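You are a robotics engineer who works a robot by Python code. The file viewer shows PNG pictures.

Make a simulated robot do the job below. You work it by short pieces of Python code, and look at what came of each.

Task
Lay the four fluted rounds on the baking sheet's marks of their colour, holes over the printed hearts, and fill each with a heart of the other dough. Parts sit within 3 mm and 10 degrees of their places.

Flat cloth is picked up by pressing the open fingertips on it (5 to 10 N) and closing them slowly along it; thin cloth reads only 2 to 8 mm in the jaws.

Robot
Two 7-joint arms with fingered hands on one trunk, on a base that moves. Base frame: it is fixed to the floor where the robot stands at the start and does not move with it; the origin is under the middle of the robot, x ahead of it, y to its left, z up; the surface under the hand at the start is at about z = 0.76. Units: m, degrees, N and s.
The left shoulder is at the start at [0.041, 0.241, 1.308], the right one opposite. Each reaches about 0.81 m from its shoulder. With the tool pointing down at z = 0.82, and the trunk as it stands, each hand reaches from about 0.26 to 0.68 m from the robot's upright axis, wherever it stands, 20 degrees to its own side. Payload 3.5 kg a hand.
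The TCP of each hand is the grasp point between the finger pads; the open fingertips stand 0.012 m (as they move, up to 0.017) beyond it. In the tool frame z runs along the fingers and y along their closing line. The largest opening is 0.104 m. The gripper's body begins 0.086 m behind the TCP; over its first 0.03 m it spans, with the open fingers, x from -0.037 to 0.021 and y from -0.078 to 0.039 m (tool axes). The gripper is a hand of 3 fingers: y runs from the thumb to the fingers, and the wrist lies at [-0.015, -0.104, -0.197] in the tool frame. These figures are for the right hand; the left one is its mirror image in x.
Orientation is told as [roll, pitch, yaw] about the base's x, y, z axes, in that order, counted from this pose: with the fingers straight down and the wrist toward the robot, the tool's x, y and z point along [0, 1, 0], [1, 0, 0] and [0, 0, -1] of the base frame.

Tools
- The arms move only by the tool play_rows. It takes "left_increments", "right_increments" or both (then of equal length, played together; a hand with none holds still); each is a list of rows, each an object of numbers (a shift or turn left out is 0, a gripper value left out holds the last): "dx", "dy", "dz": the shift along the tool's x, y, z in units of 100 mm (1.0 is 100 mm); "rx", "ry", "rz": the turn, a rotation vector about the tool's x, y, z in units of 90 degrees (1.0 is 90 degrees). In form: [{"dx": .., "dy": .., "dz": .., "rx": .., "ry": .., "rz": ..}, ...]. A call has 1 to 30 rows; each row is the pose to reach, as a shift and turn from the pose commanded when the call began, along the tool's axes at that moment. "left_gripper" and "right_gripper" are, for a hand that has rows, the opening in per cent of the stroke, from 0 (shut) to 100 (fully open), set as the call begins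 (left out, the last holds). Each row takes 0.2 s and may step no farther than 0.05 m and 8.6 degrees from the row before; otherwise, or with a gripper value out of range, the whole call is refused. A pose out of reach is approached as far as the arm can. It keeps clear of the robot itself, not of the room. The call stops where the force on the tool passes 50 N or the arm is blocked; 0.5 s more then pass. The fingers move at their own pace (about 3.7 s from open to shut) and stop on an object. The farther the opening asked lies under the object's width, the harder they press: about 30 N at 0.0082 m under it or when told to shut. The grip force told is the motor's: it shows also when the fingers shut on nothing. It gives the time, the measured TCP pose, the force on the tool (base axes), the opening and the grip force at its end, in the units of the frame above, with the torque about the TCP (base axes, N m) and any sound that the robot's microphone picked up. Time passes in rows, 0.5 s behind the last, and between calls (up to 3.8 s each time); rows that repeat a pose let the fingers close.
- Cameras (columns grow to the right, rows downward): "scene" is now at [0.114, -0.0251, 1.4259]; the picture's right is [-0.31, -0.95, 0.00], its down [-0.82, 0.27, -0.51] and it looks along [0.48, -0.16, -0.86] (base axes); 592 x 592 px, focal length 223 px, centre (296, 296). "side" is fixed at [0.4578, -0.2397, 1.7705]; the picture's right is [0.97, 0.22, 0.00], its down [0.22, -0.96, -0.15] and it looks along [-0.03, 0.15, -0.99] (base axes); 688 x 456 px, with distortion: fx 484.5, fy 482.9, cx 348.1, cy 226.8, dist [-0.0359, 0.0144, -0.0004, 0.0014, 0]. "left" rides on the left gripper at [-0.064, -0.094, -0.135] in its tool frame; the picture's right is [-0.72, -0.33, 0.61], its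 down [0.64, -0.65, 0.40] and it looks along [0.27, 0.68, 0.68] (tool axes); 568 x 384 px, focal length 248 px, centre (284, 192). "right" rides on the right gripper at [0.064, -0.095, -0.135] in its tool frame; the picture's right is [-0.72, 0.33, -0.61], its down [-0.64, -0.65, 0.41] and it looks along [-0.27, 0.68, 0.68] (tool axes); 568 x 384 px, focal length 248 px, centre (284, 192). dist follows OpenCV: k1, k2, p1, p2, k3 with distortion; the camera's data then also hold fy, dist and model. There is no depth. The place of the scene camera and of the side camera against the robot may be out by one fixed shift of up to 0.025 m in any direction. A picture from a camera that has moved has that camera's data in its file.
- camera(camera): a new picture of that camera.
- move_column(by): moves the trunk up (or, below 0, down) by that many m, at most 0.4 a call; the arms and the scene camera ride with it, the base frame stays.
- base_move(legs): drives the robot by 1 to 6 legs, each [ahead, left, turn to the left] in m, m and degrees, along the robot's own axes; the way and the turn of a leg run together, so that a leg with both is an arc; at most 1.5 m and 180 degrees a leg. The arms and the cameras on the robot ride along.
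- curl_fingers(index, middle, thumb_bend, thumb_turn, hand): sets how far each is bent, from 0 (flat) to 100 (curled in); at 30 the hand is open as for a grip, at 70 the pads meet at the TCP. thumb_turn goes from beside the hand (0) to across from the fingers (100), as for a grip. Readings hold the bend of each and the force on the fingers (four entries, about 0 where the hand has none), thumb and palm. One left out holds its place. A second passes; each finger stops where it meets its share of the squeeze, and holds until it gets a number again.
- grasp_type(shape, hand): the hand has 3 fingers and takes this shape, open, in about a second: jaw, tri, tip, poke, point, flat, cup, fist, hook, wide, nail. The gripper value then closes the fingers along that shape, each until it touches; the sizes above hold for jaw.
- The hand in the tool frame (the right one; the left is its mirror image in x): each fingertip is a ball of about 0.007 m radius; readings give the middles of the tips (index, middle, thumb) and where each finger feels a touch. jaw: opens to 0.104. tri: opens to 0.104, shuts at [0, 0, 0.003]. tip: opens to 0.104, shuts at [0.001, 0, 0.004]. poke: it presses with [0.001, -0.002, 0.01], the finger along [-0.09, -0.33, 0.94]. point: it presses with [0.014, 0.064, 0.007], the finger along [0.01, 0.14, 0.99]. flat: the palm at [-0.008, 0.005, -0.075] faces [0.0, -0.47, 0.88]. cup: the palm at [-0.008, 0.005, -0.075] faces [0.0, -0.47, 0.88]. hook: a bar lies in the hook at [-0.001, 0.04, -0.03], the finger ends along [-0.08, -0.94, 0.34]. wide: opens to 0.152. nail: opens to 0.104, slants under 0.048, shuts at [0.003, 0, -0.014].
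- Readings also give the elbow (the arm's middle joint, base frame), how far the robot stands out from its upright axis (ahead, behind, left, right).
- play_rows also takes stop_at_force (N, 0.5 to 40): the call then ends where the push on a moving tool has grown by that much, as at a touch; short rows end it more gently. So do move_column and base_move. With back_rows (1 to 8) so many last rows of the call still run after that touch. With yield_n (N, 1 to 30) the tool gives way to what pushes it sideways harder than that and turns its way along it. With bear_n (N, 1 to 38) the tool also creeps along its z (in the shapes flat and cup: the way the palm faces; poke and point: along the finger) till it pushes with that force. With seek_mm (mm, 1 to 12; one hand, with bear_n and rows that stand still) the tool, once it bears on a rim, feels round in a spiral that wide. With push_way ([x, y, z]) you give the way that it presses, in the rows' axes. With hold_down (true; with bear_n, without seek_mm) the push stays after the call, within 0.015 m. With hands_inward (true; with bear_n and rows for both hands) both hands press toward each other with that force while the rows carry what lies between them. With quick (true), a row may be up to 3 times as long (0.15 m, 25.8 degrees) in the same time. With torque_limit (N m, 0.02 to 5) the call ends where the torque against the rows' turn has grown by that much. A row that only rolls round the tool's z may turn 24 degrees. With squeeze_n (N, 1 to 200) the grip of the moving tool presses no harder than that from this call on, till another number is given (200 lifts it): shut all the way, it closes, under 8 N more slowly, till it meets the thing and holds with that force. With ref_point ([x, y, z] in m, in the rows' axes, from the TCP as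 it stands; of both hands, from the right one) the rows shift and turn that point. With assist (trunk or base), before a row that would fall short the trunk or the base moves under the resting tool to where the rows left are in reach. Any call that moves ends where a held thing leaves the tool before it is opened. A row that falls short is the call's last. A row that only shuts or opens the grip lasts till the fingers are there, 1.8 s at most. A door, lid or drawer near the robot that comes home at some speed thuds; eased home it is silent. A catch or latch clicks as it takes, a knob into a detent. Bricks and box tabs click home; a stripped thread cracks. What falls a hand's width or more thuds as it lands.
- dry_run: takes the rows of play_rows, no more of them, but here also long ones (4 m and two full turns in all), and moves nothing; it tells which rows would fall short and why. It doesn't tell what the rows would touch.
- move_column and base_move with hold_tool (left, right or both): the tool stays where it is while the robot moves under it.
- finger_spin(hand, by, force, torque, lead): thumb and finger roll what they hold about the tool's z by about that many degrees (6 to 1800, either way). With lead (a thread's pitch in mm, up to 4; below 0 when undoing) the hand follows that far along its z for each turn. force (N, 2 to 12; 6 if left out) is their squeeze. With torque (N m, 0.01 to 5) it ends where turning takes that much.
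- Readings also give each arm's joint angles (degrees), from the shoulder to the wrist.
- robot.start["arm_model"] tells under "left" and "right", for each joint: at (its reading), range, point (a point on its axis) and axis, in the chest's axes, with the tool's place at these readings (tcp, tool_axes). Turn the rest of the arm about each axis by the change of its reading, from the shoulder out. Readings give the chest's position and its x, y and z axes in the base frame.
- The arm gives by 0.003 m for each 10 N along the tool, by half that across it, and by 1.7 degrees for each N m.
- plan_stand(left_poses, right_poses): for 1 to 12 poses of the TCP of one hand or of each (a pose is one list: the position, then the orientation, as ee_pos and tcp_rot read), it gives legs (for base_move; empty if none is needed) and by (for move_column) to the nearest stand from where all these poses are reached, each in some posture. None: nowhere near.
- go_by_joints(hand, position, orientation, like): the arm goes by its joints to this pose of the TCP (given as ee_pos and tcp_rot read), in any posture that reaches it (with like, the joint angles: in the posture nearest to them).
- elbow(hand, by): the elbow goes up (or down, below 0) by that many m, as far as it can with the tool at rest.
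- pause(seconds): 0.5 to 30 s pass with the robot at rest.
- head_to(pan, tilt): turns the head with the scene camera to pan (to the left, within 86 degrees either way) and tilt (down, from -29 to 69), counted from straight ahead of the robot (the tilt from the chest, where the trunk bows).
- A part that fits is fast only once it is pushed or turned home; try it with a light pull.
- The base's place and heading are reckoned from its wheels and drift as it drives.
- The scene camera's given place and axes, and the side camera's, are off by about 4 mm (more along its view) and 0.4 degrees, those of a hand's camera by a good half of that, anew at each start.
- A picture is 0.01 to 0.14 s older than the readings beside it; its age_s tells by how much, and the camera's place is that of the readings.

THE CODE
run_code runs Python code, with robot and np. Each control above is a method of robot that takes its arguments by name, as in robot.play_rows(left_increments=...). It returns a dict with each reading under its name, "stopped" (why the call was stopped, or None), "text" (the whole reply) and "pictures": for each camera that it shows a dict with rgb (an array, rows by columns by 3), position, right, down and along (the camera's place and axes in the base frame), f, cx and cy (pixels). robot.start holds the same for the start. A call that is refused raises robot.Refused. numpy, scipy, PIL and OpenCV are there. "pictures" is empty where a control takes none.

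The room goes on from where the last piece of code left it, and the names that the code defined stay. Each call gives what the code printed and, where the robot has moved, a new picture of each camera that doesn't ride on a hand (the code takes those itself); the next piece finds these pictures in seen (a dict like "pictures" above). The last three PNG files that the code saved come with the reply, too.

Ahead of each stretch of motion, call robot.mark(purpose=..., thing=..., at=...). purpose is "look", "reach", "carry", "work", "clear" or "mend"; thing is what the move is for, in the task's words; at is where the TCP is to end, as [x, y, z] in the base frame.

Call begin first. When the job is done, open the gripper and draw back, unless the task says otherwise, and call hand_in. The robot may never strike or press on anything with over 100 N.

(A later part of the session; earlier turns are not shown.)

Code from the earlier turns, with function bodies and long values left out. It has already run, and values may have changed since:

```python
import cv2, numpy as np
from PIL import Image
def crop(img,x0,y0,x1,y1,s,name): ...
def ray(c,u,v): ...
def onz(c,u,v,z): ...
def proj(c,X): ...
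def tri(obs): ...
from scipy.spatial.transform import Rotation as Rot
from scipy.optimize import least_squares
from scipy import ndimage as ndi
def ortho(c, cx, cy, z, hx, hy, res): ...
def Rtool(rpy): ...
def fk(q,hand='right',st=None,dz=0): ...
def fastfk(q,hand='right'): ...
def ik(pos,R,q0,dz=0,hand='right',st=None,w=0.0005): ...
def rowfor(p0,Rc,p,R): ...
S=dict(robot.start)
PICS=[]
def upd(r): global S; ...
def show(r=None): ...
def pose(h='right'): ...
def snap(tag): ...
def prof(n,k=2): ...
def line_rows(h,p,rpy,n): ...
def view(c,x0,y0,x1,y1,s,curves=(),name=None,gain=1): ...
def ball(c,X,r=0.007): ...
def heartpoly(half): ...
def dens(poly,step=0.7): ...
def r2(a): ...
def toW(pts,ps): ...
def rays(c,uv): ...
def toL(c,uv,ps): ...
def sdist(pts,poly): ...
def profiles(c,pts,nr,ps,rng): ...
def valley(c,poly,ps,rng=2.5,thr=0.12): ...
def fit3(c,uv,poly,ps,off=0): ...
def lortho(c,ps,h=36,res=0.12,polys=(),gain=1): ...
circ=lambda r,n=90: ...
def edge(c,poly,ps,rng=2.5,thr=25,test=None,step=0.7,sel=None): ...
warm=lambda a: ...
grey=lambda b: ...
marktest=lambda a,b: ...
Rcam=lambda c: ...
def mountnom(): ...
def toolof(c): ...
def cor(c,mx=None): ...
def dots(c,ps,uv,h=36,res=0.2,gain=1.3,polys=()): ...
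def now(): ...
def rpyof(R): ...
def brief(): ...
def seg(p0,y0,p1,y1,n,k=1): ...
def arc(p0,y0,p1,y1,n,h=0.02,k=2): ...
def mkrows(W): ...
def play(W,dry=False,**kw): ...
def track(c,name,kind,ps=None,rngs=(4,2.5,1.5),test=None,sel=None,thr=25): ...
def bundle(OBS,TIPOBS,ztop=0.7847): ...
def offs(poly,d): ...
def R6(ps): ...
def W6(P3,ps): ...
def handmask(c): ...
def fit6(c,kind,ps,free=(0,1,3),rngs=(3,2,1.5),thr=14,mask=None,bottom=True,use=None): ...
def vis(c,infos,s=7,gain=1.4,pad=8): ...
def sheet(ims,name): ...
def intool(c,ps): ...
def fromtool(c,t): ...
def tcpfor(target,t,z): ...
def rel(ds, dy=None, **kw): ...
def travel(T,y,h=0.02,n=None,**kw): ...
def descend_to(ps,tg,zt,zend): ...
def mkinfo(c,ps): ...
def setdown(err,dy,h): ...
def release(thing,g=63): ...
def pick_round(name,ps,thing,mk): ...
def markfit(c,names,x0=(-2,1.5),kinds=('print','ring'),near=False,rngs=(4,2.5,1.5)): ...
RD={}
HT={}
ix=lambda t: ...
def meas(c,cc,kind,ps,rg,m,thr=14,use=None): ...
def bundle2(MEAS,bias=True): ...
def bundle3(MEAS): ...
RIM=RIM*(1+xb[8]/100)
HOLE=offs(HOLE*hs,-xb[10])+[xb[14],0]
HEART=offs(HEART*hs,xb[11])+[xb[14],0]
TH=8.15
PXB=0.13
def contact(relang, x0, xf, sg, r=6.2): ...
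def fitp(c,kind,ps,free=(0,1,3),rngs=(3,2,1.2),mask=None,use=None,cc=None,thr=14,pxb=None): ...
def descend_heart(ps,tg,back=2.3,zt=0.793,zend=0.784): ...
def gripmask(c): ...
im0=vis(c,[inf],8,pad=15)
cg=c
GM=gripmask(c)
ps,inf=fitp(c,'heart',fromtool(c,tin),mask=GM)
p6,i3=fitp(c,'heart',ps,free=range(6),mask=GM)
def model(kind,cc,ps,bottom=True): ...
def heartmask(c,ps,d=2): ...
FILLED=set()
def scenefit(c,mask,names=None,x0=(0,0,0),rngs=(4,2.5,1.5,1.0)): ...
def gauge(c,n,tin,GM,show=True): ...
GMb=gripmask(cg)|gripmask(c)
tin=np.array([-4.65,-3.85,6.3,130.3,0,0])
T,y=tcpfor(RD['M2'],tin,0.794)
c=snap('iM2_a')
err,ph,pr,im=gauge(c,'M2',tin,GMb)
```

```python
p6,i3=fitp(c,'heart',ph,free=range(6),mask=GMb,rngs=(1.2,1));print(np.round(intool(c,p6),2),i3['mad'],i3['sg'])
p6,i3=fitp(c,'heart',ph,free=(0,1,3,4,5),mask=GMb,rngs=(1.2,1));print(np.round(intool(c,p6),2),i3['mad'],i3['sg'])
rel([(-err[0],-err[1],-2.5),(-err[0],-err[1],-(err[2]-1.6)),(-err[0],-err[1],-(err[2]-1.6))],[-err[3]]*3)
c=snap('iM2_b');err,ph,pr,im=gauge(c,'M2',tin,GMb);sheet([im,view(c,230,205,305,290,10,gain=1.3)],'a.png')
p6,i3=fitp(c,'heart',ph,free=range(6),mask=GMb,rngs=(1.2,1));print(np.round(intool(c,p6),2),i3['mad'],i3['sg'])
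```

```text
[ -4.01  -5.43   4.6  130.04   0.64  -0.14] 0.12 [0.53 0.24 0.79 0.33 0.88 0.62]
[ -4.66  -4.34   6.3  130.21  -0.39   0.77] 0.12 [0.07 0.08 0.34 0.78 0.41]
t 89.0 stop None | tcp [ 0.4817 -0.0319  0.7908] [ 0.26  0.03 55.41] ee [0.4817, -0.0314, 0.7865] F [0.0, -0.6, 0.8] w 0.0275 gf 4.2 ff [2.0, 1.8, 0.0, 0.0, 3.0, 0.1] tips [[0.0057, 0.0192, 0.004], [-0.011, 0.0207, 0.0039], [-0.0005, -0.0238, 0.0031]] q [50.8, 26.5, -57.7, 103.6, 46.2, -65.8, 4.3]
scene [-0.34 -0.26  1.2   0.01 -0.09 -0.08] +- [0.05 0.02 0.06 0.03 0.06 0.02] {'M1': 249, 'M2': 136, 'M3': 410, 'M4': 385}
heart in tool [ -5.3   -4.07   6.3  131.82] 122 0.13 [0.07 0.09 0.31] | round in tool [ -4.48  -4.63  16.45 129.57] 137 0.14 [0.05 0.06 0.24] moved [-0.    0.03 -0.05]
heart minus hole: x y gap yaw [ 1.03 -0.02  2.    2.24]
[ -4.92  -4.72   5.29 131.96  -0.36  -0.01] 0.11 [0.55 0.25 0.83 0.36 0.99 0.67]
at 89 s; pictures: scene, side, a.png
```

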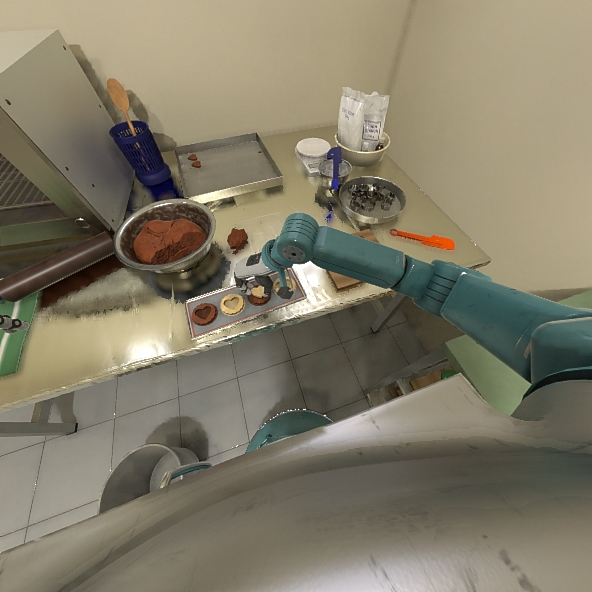

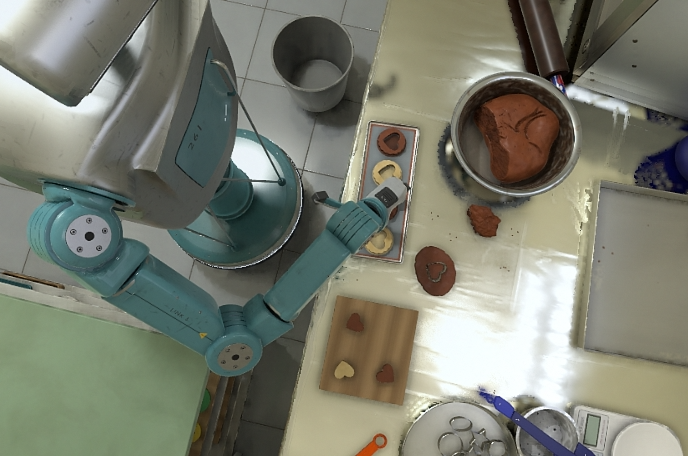

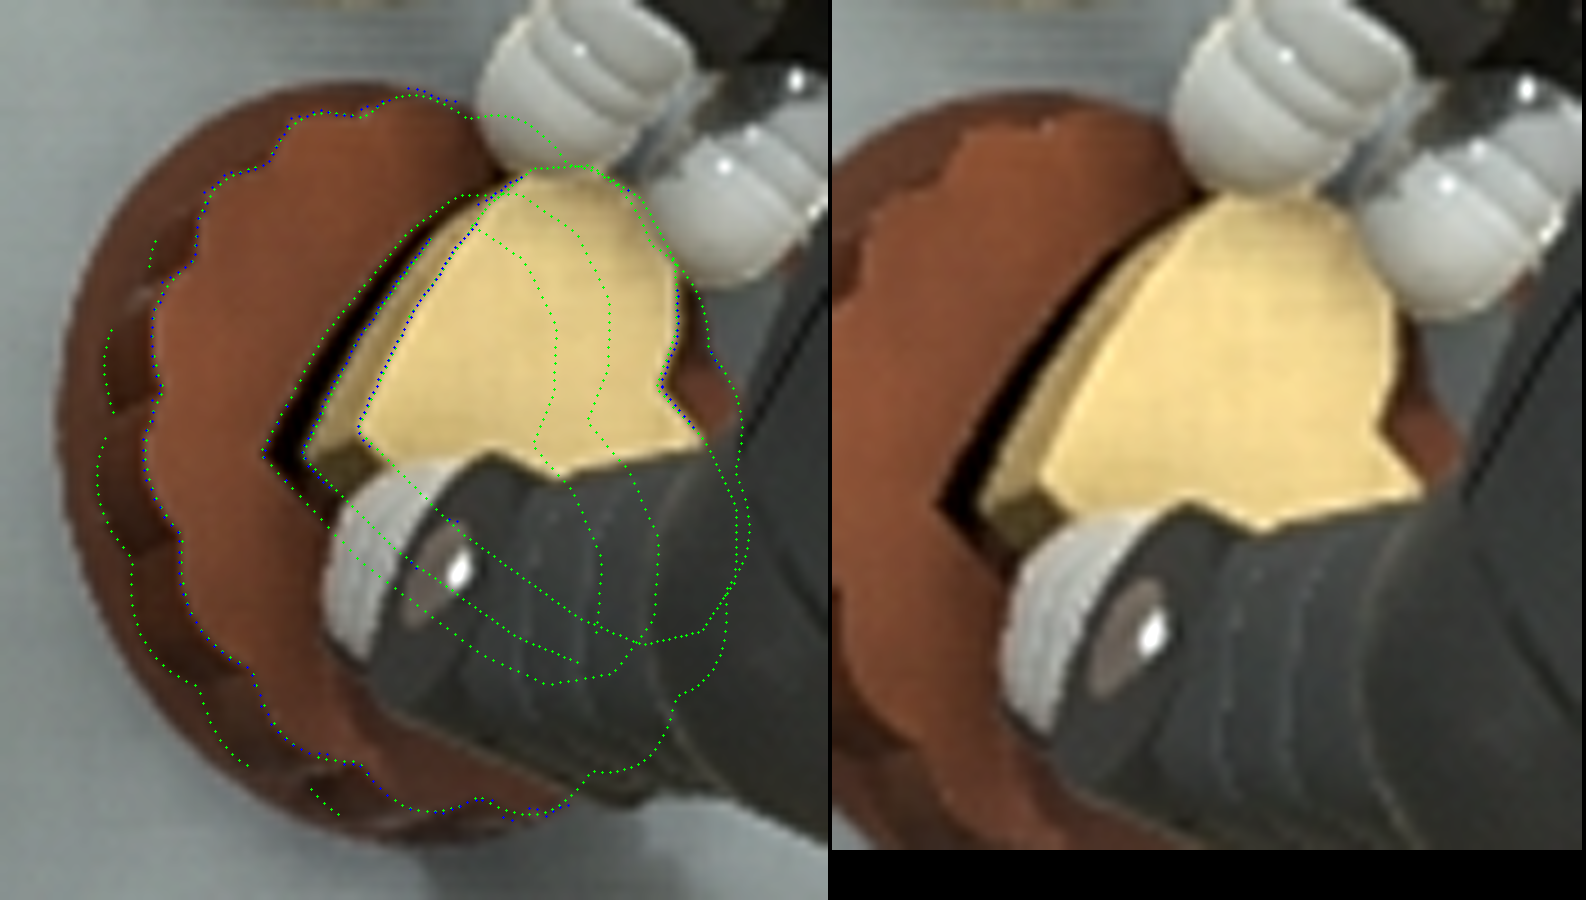

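```python
upd(robot.pause(seconds=0.6));brief();print(S['right_bend'],S.get('right_touch'))
c=snap('iM2_c');err,ph,pr,im=gauge(c,'M2',intool(PICS[-2],ph),GMb);sheet([im,view(c,230,205,305,290,10,gain=1.3)],'a.png')
p6,i3=fitp(c,'heart',ph,free=range(6),mask=GMb,rngs=(1.2,1));print(np.round(intool(c,p6),2),i3['mad'],i3['sg'])
```

```text
t 89.6 stop None | tcp [ 0.4816 -0.0318  0.7908] [ 0.26  0.03 55.42] ee [0.4816, -0.0313, 0.7865] F [0.5, 0.2, -0.9] w 0.0275 gf 3.9 ff [1.9, 1.7, 0.0, 0.0, 3.0, 0.0] tips [[0.0057, 0.0192, 0.004], [-0.011, 0.0207, 0.0039], [-0.0005, -0.0238, 0.0031]] q [50.7, 26.5, -57.7, 103.7, 46.2, -65.8, 4.4]
[61.0, 60.0, 58.0, 100.0] [[0.0038, 0.0153, 0.006], [-0.0092, 0.0161, 0.0064], [-0.0014, -0.0182, 0.0063]]
scene [-0.36 -0.23  1.71  0.02 -0.1  -0.05] +- [0.05 0.02 0.06 0.03 0.06 0.02] {'M1': 248, 'M2': 137, 'M3': 410, 'M4': 383}
heart in tool [ -5.3   -4.05   6.3  131.8 ] 121 0.13 [0.08 0.1  0.31] | round in tool [ -4.54  -4.59  15.94 129.91] 135 0.14 [0.05 0.05 0.24] moved [-0.01  0.1   0.27]
heart minus hole: x y gap yaw [ 0.97 -0.01  1.49  1.89]
[ -4.86  -4.81   5.16 132.04  -0.17  -0.03] 0.13 [0.59 0.27 0.88 0.36 0.99 0.67]
at 90 s; pictures: scene, side, a.png
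```

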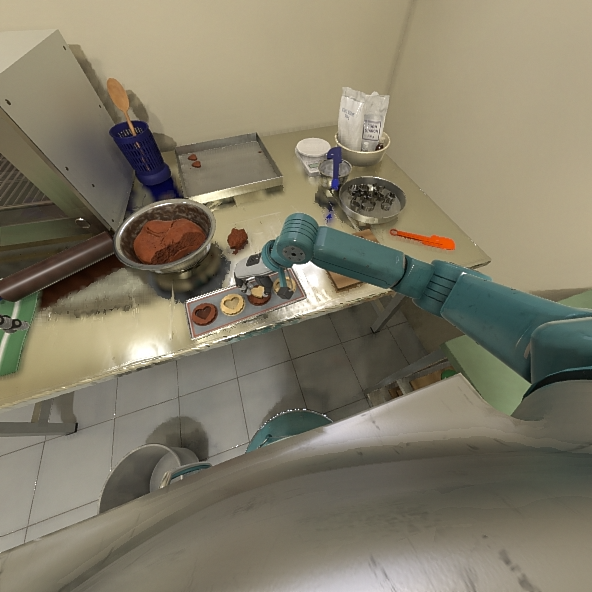

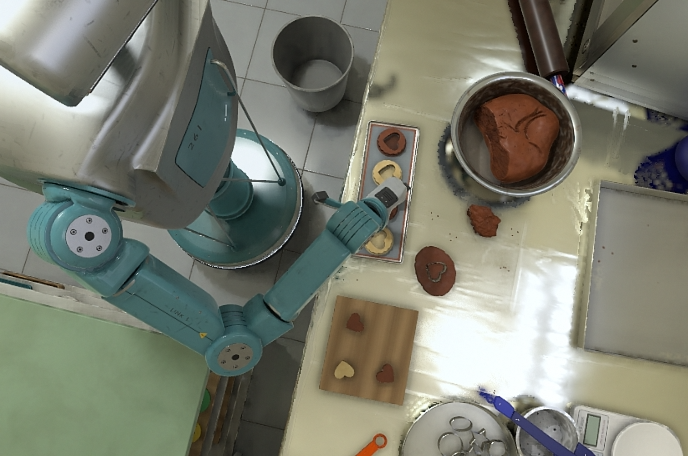

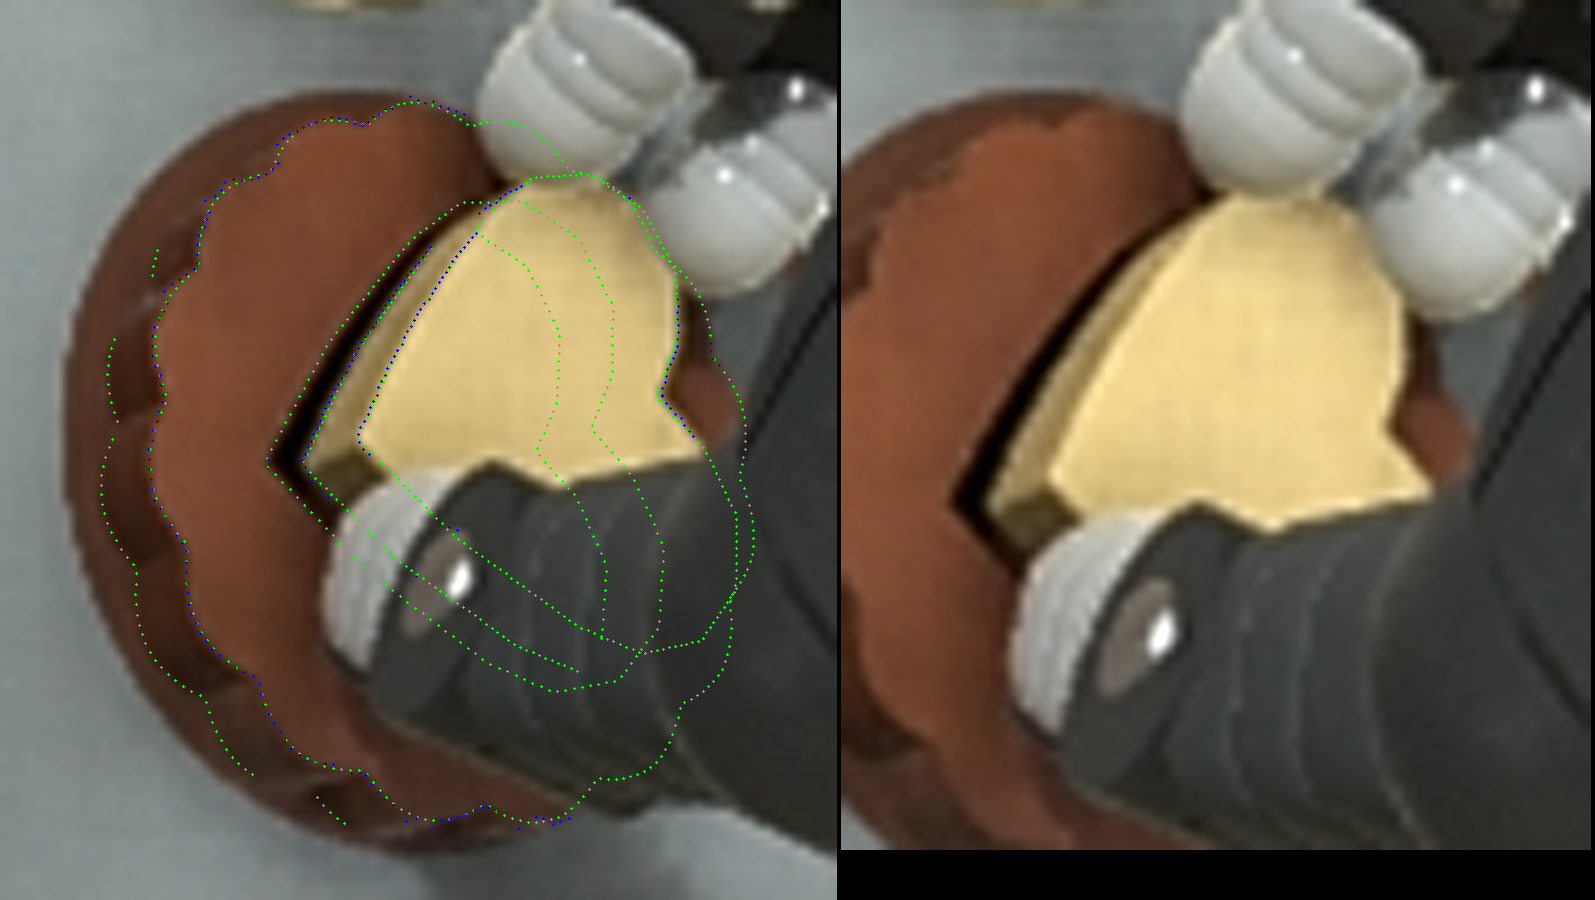

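```python
def corr(err,ph,c):
    o=(ph[:2]-toolof(c)[0][:2])*1e3;return -err[:2]-(r2(-err[3])@o-o)
tin=intool(c,ph)
e=np.array([0.8,-0.1,1.5,2.0]);d=corr(e,ph,c);print(d)
zs=[0,0.3]+list(np.arange(1,6.6,0.7))
rel([(d[0],d[1],-z) for z in zs],[-e[3]]*len(zs),stop_at_force=1.5);print(S.get('right_touch'))
c=snap('iM2_d');err,ph,pr,im=gauge(c,'M2',tin,GMb);sheet([im,view(c,230,205,305,290,10,gain=1.3)],'a.png')
p6,i3=fitp(c,'heart',ph,free=range(6),mask=GMb,rngs=(1.2,1),use=[0]);print(np.round(intool(c,p6),2),i3['mad'],i3['sg'])
```

```text
[-0.57787229  0.16720158]
t 91.9 stop stopped in row 9 (right hand): the force on the tool changed by as much as was asked; the commanded pose now lies on the row's line, as far along as the tool got | tcp [ 0.4804 -0.0311  0.7854] [ 0.32  0.12 53.58] ee [0.4804, -0.0311, 0.7844] F [0.8, 0.0, 0.2] w 0.0257 gf 4.3 ff [0.1, 0.0, 0.0, 0.1, 0.1, 0.0] tips [[0.0061, 0.0148, 0.003], [-0.0116, 0.0184, 0.0036], [0.0006, -0.018, 0.0018]] q [50.0, 26.3, -57.7, 104.1, 44.1, -66.0, 6.6]
[[0.0038, 0.0153, 0.006], [-0.0092, 0.0161, 0.0064], [-0.0014, -0.0182, 0.0063]]
scene [-0.52  0.1  -0.65  0.03 -0.11 -0.08] +- [0.05 0.03 0.06 0.03 0.06 0.02] {'M1': 242, 'M2': 124, 'M3': 410, 'M4': 383}
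heart in tool [ -6.43  -4.01   6.29 131.63] 64 0.13 [0.1  0.12 0.44] | round in tool [ -5.72  -4.58  12.99 131.8 ] 121 0.13 [0.05 0.05 0.24] moved [-0.16 -0.27  0.35]
heart minus hole: x y gap yaw [ 0.95  0.03 -1.46 -0.18]
[-15.83  10.8   28.58 131.68   0.06  14.13] 0.14 [2.93 1.22 4.08 0.75 2.62 3.7 ]
at 92 s; pictures: scene, side, a.png
```

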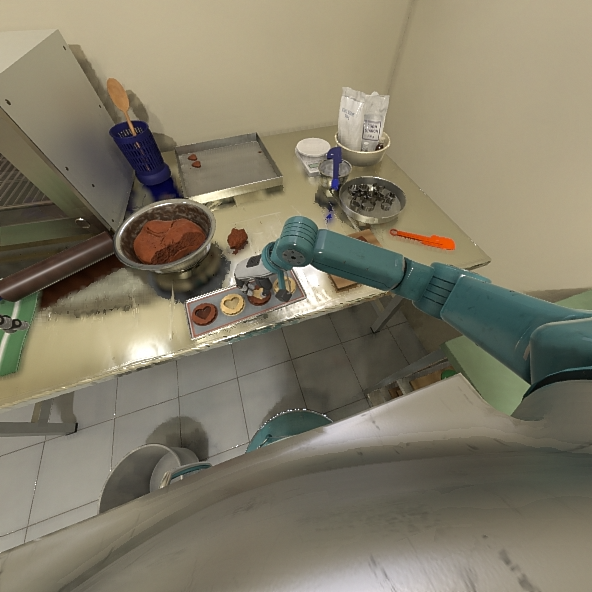

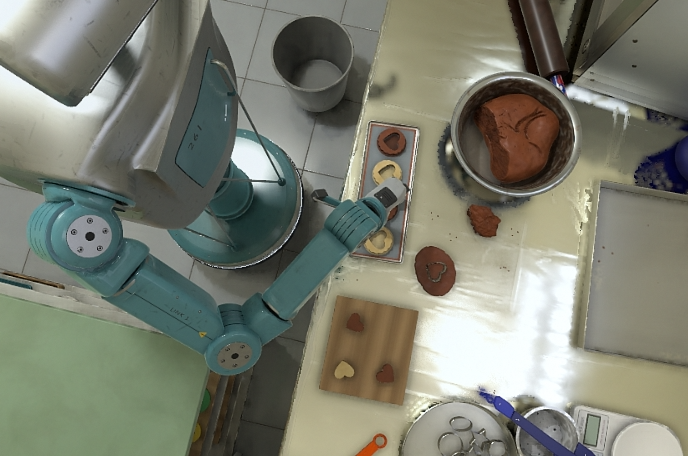

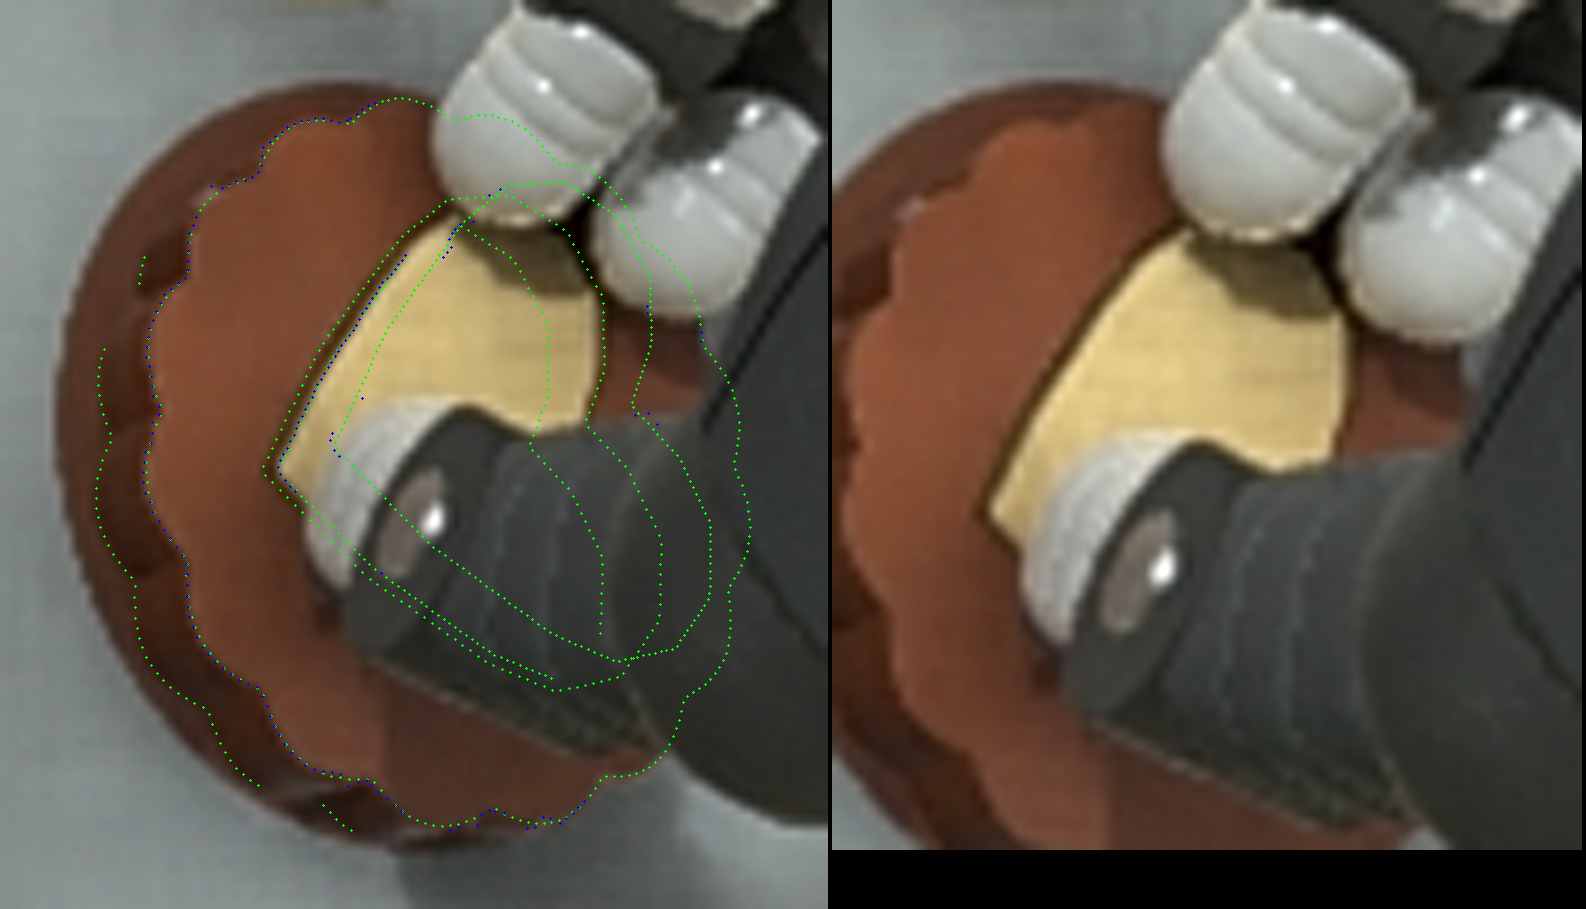

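```python
p,R=now();robot.mark(purpose='clear',thing='pale heart',at=[float(p[0]),float(p[1]),0.82])
rel([(0,0,z) for z in (6,18,34)],right_gripper=41)
FILLED.add('M2')
def seated(c,n):
    mk=handmask(c);L=scenefit(c,mk);pr,ir=fitp(c,'rim',L[n],mask=mk,use=[0],rngs=(2,1.2,1))
    ph,ih=fitp(c,'heart',pr,mask=mk,use=[0],rngs=(1.0,0.8))
    print('round moved',np.round((pr-L[n])[[0,1,3]]*[1e3,1e3,1],2),'heart minus hole if flush',np.round((ph-pr)[[0,1,3]]*[1e3,1e3,1],2),ih['n'],ih['mad'])
    U=ir['uv'];x0,y0=np.int32(U.min(0))-10;x1,y1=np.int32(U.max(0))+10
    return view(c,x0,y0,x1,y1,8,gain=1.2)
c=snap('iM2_left');sheet([seated(c,'M2')],'a.png')
```

```text
t 94.2 stop None | tcp [ 0.481  -0.0315  0.8213] [ 0.25  0.05 53.65] ee [0.4798, -0.0305, 0.8182] F [0.1, 0.0, 0.1] w 0.0421 gf 0.1 ff [0.0, 0.0, 0.1, 0.0, 0.0, 0.0] tips [[0.006, 0.029, 0.004], [-0.0109, 0.0279, 0.0042], [0.0007, -0.0308, 0.0029]] q [52.8, 26.5, -56.1, 107.6, 46.3, -70.8, 8.5]
scene [ 0.06 -0.01  1.16  0.04 -0.04 -0.  ] +- [0.05 0.03 0.07 0.04 0.07 0.02] {'M1': 276, 'M2': 192, 'M3': 406, 'M4': 396}
round moved [-0.11 -0.3   0.12] heart minus hole if flush [ 0.18 -0.16 -0.19] 116 0.08
at 94 s; pictures: scene, side, a.png
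```

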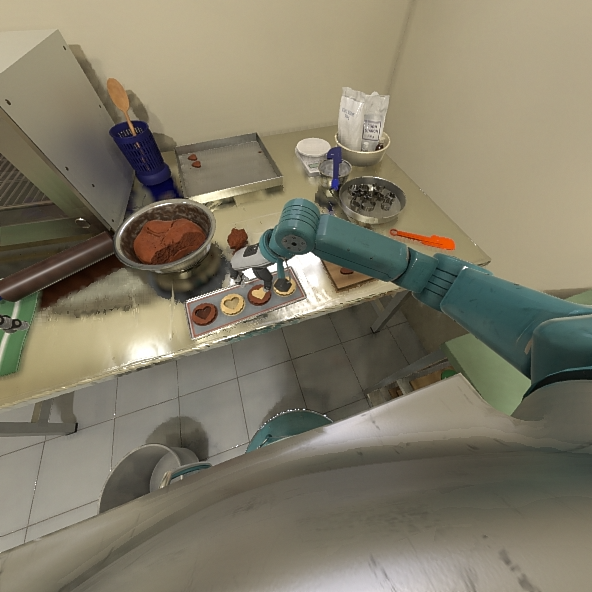

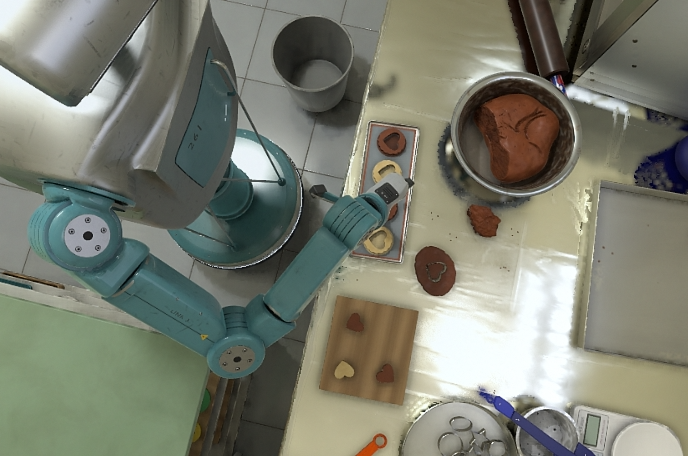

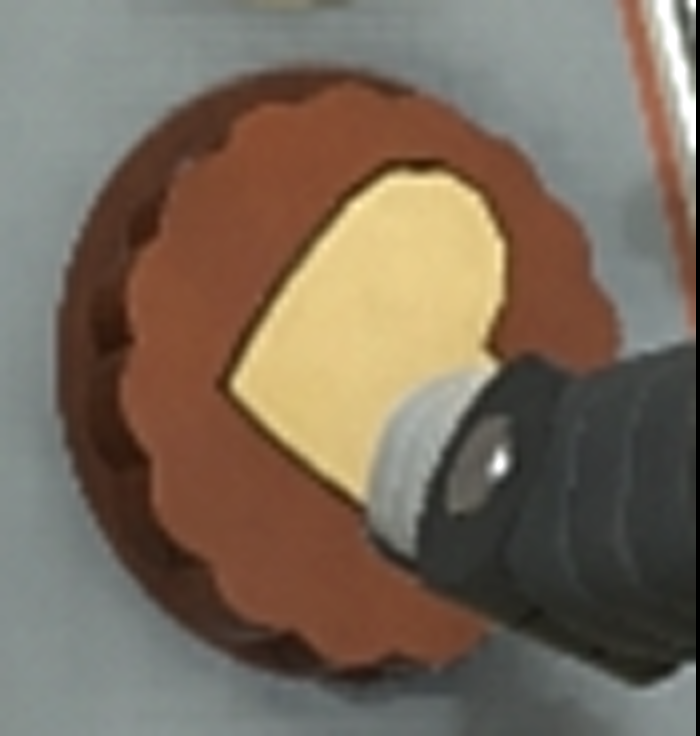

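```python
RD['M2']+=[-0.00011,-0.0003,0,0.1,0,0]
tg=np.array([-4.7,-3.8,6,131.]);HT['A']=np.array([0.478,-0.287,0.7846,216.3])
T,y=tcpfor(HT['A'],tg,0.805)
robot.mark(purpose='reach',thing='near brown heart',at=[float(T[0]),float(T[1]),0.791])
travel(T,y,h=0.015)
c=snap('hA_low');ps,inf=fitp(c,'heart',HT['A'],rngs=(5,3,2,1.2));t0=intool(c,ps);print(np.round(ps,4),np.round(t0,2),inf['mad'],inf['n']);im1=vis(c,[inf],7,pad=25)
pz,i2=fitp(c,'heart',ps,free=(0,1,2,3));print(np.round(pz,4),np.round(intool(c,pz),2),i2['mad'],i2['sg'])
sheet([im1],'a.png')
```

```text
t 96.5 stop None | tcp [ 0.4736 -0.284   0.8033] [-0.23 -0.04 85.15] ee [0.4727, -0.2828, 0.8022] F [-0.5, 0.2, 0.0] w 0.0422 gf 0.0 ff [0.0, 0.0, 0.0, 0.0, 0.0, 0.0] tips [[0.006, 0.029, 0.004], [-0.0109, 0.0279, 0.0042], [0.0007, -0.0308, 0.0029]] q [47.7, 55.6, -43.4, 91.3, 96.9, -73.2, -66.3]
[  0.4788  -0.2879   0.7846 216.9604   0.       0.    ] [ -5.43  -3.49  18.75 131.81   0.     0.  ] 0.15 142
[  0.4792  -0.2874   0.7837 216.9071   0.       0.    ] [ -5.73  -2.95  19.61 131.75   0.     0.  ] 0.13 [0.19 0.26 0.43 0.28]
at 96 s; pictures: scene, side, a.png
```

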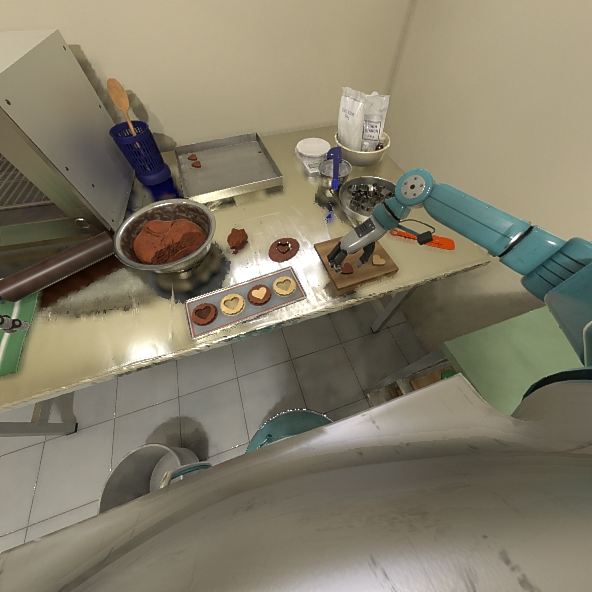

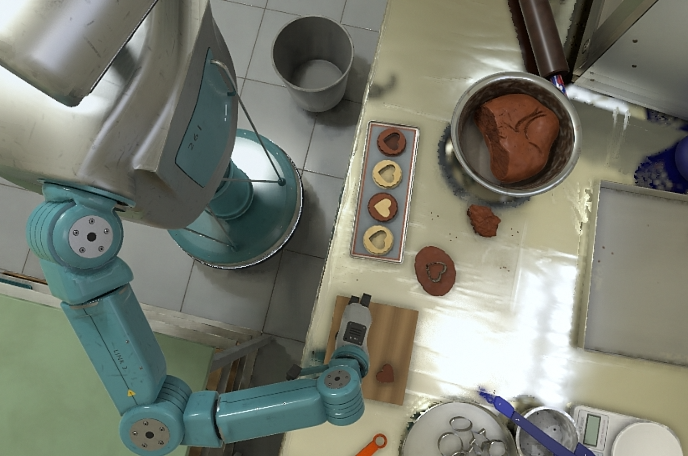

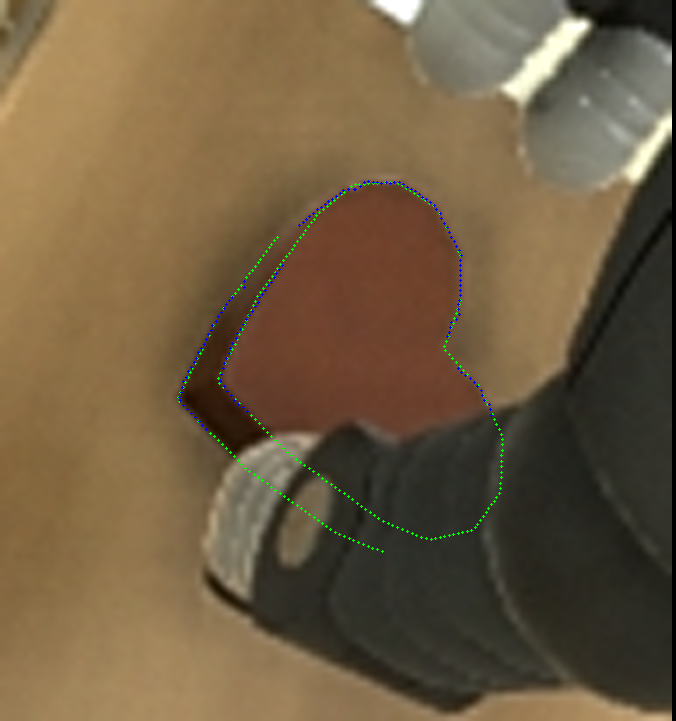

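```python
def pick_heart(name,ps,tg,mk,thing,back=2.0,sq=3.5):
    descend_heart(ps,tg,back=back)
    c=snap(name+'_down');ps,inf=fitp(c,'heart',ps);print(np.round(intool(c,ps),2),inf['mad'],inf['n'])
    pz,i2=fitp(c,'heart',ps,free=(0,1,2,3));tz=intool(c,pz);print('zfree',np.round(tz,2),i2['mad'],i2['sg'])
    assert 4<(tz[2]+intool(c,ps)[2])/2<7.3 and np.abs(tz[:2]-tg[:2]).max()<2.5
    upd(robot.play_rows(right_increments=[{}]*3,right_gripper=0,squeeze_n=sq));brief();print(S.get('right_touch'))
    cg=snap(name+'_grip');GM=gripmask(cg);ps,inf=fitp(cg,'heart',fromtool(cg,np.r_[tz[:2],3.95+back,tz[3]]),mask=GM,rngs=(3,2,1.2));tin=intool(cg,ps);print('grip',np.round(tin,2),inf['mad'],inf['n'])
    im0=vis(cg,[inf],8,pad=15);sheet([im0],'a.png')
    assert 0.025<S['right_gripper_width']<0.04 and min(np.array(S['right_finger forces'])[[0,1,4]])>0.3
    T,y=tcpfor(RD[mk],tin,0.786);robot.mark(purpose='carry',thing=thing,at=[float(v) for v in T])
    upd(robot.play_rows(right_increments=[dict(dz=-z/100) for z in (1,5,12,20)]));brief();print(S.get('right_touch'))
    c=snap(name+'_lift');GM=GM|gripmask(c);ps,inf=fitp(c,'heart',fromtool(c,tin),mask=GM,rngs=(1.8,1.2));print('lift',np.round(intool(c,ps),2),inf['mad'],inf['n'])
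    sheet([im0,vis(c,[inf],8,pad=15)],'a.png')
    return tin,GM
tin,GMb=pick_heart('hA',(ps+pz)/2,tg,'M3','brown heart')
```

```text
t 99.0 stop None | tcp [ 0.4745 -0.2825  0.7908] [ 0.2  -0.   85.99] ee [0.4745, -0.2822, 0.7901] F [0.0, -0.5, 0.4] w 0.0422 gf 0.1 ff [0.0, 0.0, 0.0, 0.0, 0.0, 0.0] tips [[0.006, 0.029, 0.004], [-0.0109, 0.0279, 0.0042], [-0.0004, -0.0289, 0.0025]] q [47.5, 54.2, -43.9, 89.1, 96.5, -73.4, -68.2]
[ -4.38  -4.02   6.6  131.48   0.     0.  ] 0.17 131
zfree [ -4.59  -3.64   7.18 131.59   0.     0.  ] 0.14 [0.21 0.3  0.47 0.44]
t 100.4 stop None | tcp [ 0.4745 -0.2825  0.7908] [ 0.18 -0.02 85.99] ee [0.4746, -0.2823, 0.7902] F [0.0, -0.1, 0.5] w 0.0298 gf 4.2 ff [1.9, 1.9, 0.0, 0.1, 3.6, 0.0] tips [[0.0055, 0.0198, 0.004], [-0.0117, 0.0208, 0.0042], [0.0005, -0.0219, 0.0031]] q [47.5, 54.2, -43.9, 89.1, 96.5, -73.4, -68.3]
[[0.0038, 0.0166, 0.0048], [-0.0091, 0.0162, 0.005], [-0.0013, -0.0169, 0.0043]]
grip [ -4.27  -3.62   5.95 129.1    0.     0.  ] 0.17 88
t 101.6 stop None | tcp [ 0.4731 -0.2824  0.8107] [ 0.14 -0.08 85.91] ee [0.4717, -0.2822, 0.81] F [-0.8, -0.3, -0.2] w 0.0294 gf 3.3 ff [1.8, 1.8, 0.0, 0.0, 3.4, 0.0] tips [[0.0055, 0.0198, 0.004], [-0.0117, 0.0208, 0.0042], [0.0005, -0.0219, 0.0031]] q [48.7, 55.4, -43.0, 91.4, 97.1, -74.9, -66.0]
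[[0.0028, 0.016, 0.0063], [-0.0082, 0.0159, 0.0061], [-0.0016, -0.0173, 0.0048]]
lift [ -4.19  -3.87   5.95 129.61   0.     0.  ] 0.21 80
at 102 s; pictures: scene, side, a.png
```

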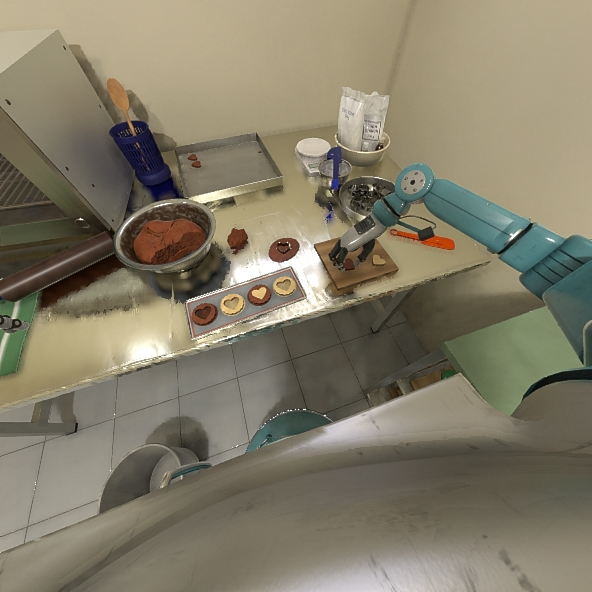

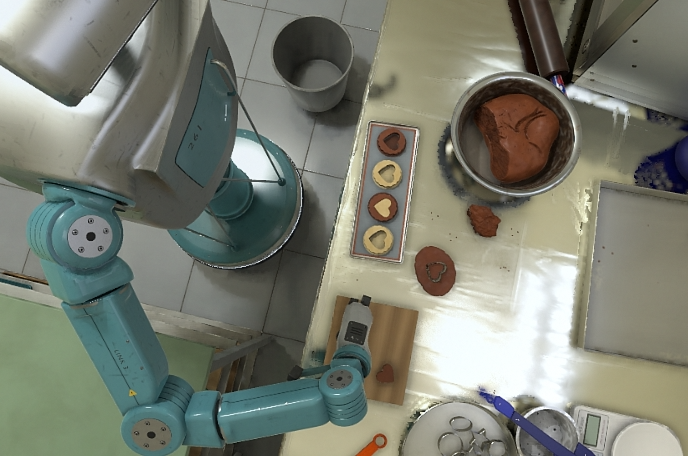

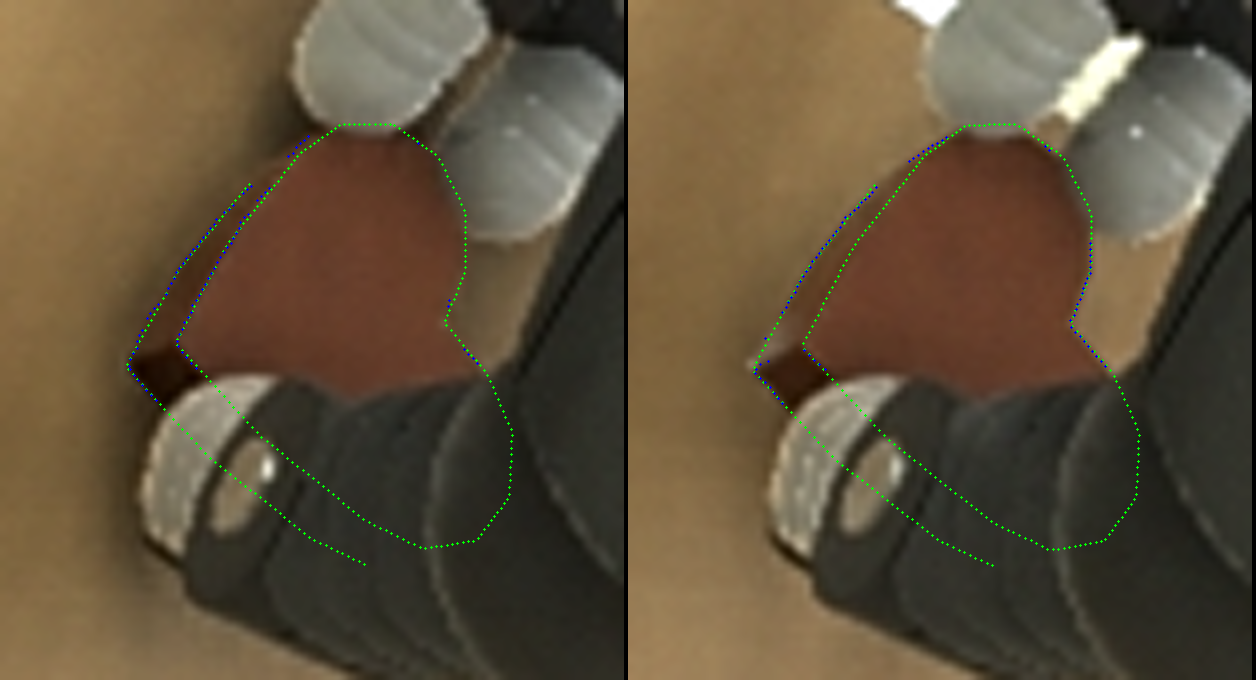

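```python
tin[2]=6.15
def carry(T,y,h=0.022):
    p,R=now();y0=rpyof(R)[2];n=int(np.ceil(max(np.linalg.norm(T-p)/0.04,abs(y-y0)/8.2)))+2
    W=arc(p,y0,T,y,n,h);return play(W+W[-1:])
T,y=tcpfor(RD['M3'],tin,0.793)
carry(T,y)
c=snap('iM3_a');err,ph,pr,im=gauge(c,'M3',tin,GMb);sheet([im,view(c,230,205,305,290,10,gain=1.3)],'a.png')
p6,i3=fitp(c,'heart',ph,free=range(6),mask=GMb,rngs=(1.2,1));print(np.round(intool(c,p6),2),i3['mad'],i3['sg'])
```

```text
t 104.3 stop None | tcp [0.4749 0.042  0.7933] [ 0.17  0.09 55.25] ee [0.4754, 0.0433, 0.7916] F [0.3, 0.2, -0.5] w 0.0293 gf 3.4 ff [1.8, 1.9, 0.1, 0.1, 3.4, 0.0] tips [[0.0055, 0.0186, 0.0042], [-0.0117, 0.0208, 0.0042], [0.0005, -0.0219, 0.0031]] q [52.1, 14.2, -60.3, 98.2, 38.5, -69.4, 9.5]
scene [-0.63  0.25  0.13  0.03  0.08 -0.17] +- [0.06 0.03 0.08 0.06 0.07 0.04] {'M2': 141, 'M3': 171, 'M4': 385}
heart in tool [ -4.17  -3.61   6.15 129.04] 106 0.14 [0.08 0.08 0.38] | round in tool [ -3.82  -4.6   20.04 129.  ] 169 0.13 [0.04 0.05 0.2 ] moved [ 0.02  0.03 -0.05]
heart minus hole: x y gap yaw [0.9  0.61 5.74 0.04]
[ -4.76  -2.21   8.26 127.41   4.6    2.13] 0.11 [0.7  0.34 1.04 0.41 1.12 0.79]
at 104 s; pictures: scene, side, a.png
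```

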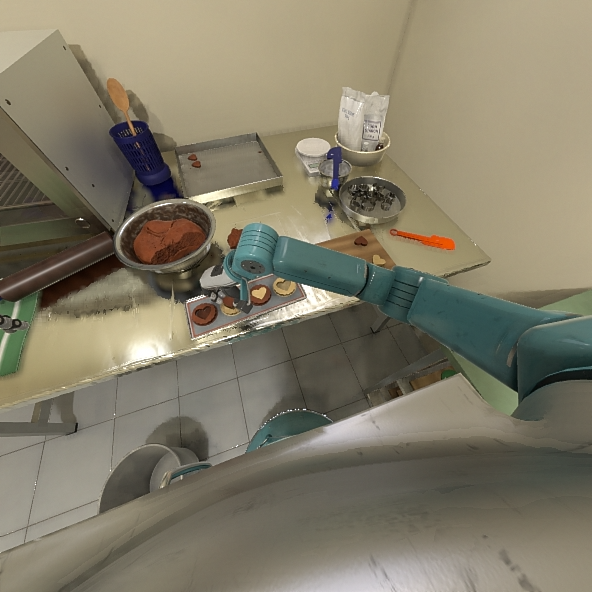

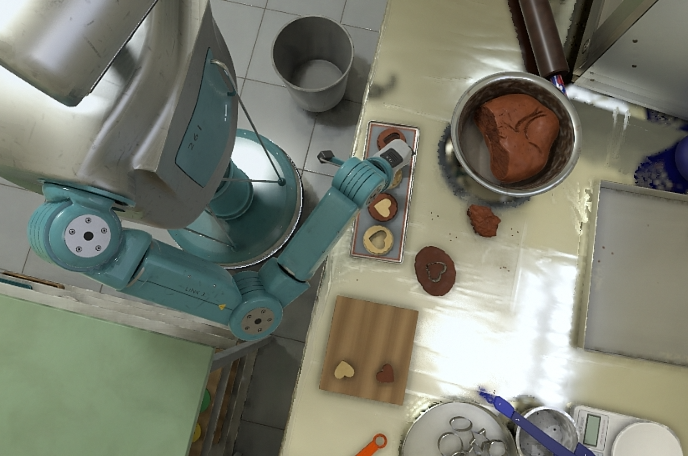

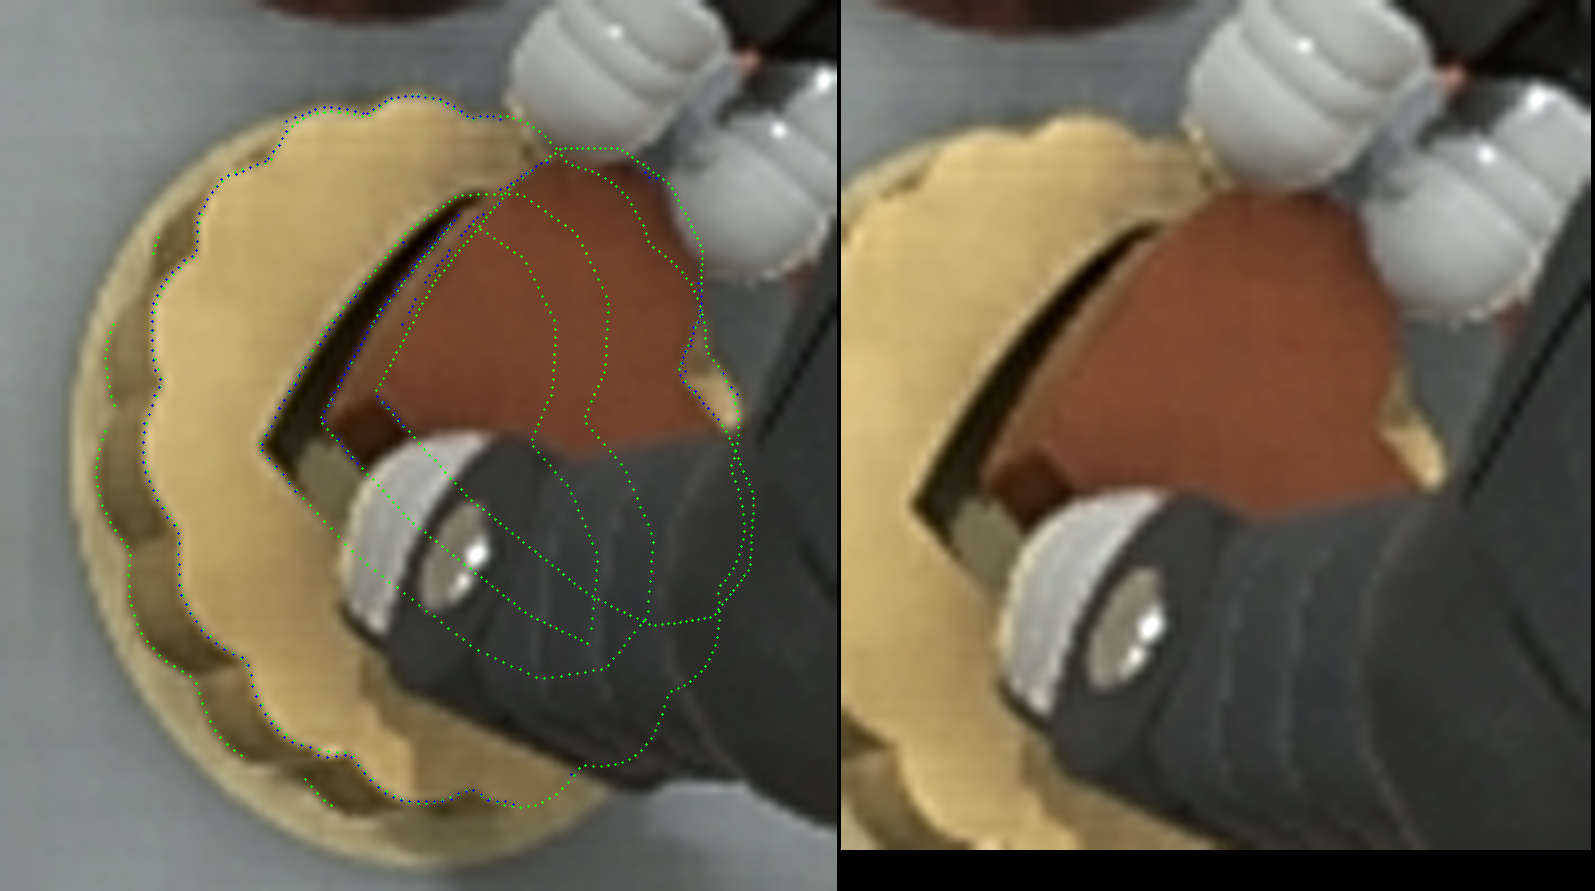

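```python
def approach(err,ph,c,gap=1.3):
    d=corr(err,ph,c);h=err[2]-gap
    rel([(d[0],d[1],-h*0.6),(d[0],d[1],-h),(d[0],d[1],-h),(d[0],d[1],-h)],[-err[3]]*4)
approach(err,ph,c)
c=snap('iM3_b');err,ph,pr,im=gauge(c,'M3',tin,GMb);sheet([im,view(c,230,205,305,290,10,gain=1.3)],'a.png')
```

```text
t 105.2 stop None | tcp [0.474  0.0406 0.7883] [-0.1   0.09 55.4 ] ee [0.474, 0.0405, 0.7884] F [0.4, 0.0, 0.6] w 0.0293 gf 3.2 ff [1.7, 1.9, 0.0, 0.1, 3.4, 0.0] tips [[0.0055, 0.0186, 0.0042], [-0.0117, 0.0208, 0.0042], [0.0005, -0.0219, 0.0031]] q [51.6, 14.4, -60.5, 98.0, 38.2, -68.8, 9.2]
scene [-0.76 -0.29 -0.57 -0.1   0.01 -0.05] +- [0.06 0.03 0.08 0.05 0.07 0.04] {'M2': 142, 'M3': 139, 'M4': 393}
heart in tool [ -3.66  -3.48   6.15 128.67] 52 0.22 [0.11 0.12 0.47] | round in tool [ -3.88  -3.47  15.75 128.87] 139 0.12 [0.05 0.05 0.24] moved [ 0.04  0.05 -0.16]
heart minus hole: x y gap yaw [-0.19  0.14  1.45 -0.2 ]
at 105 s; pictures: scene, side, a.png
```

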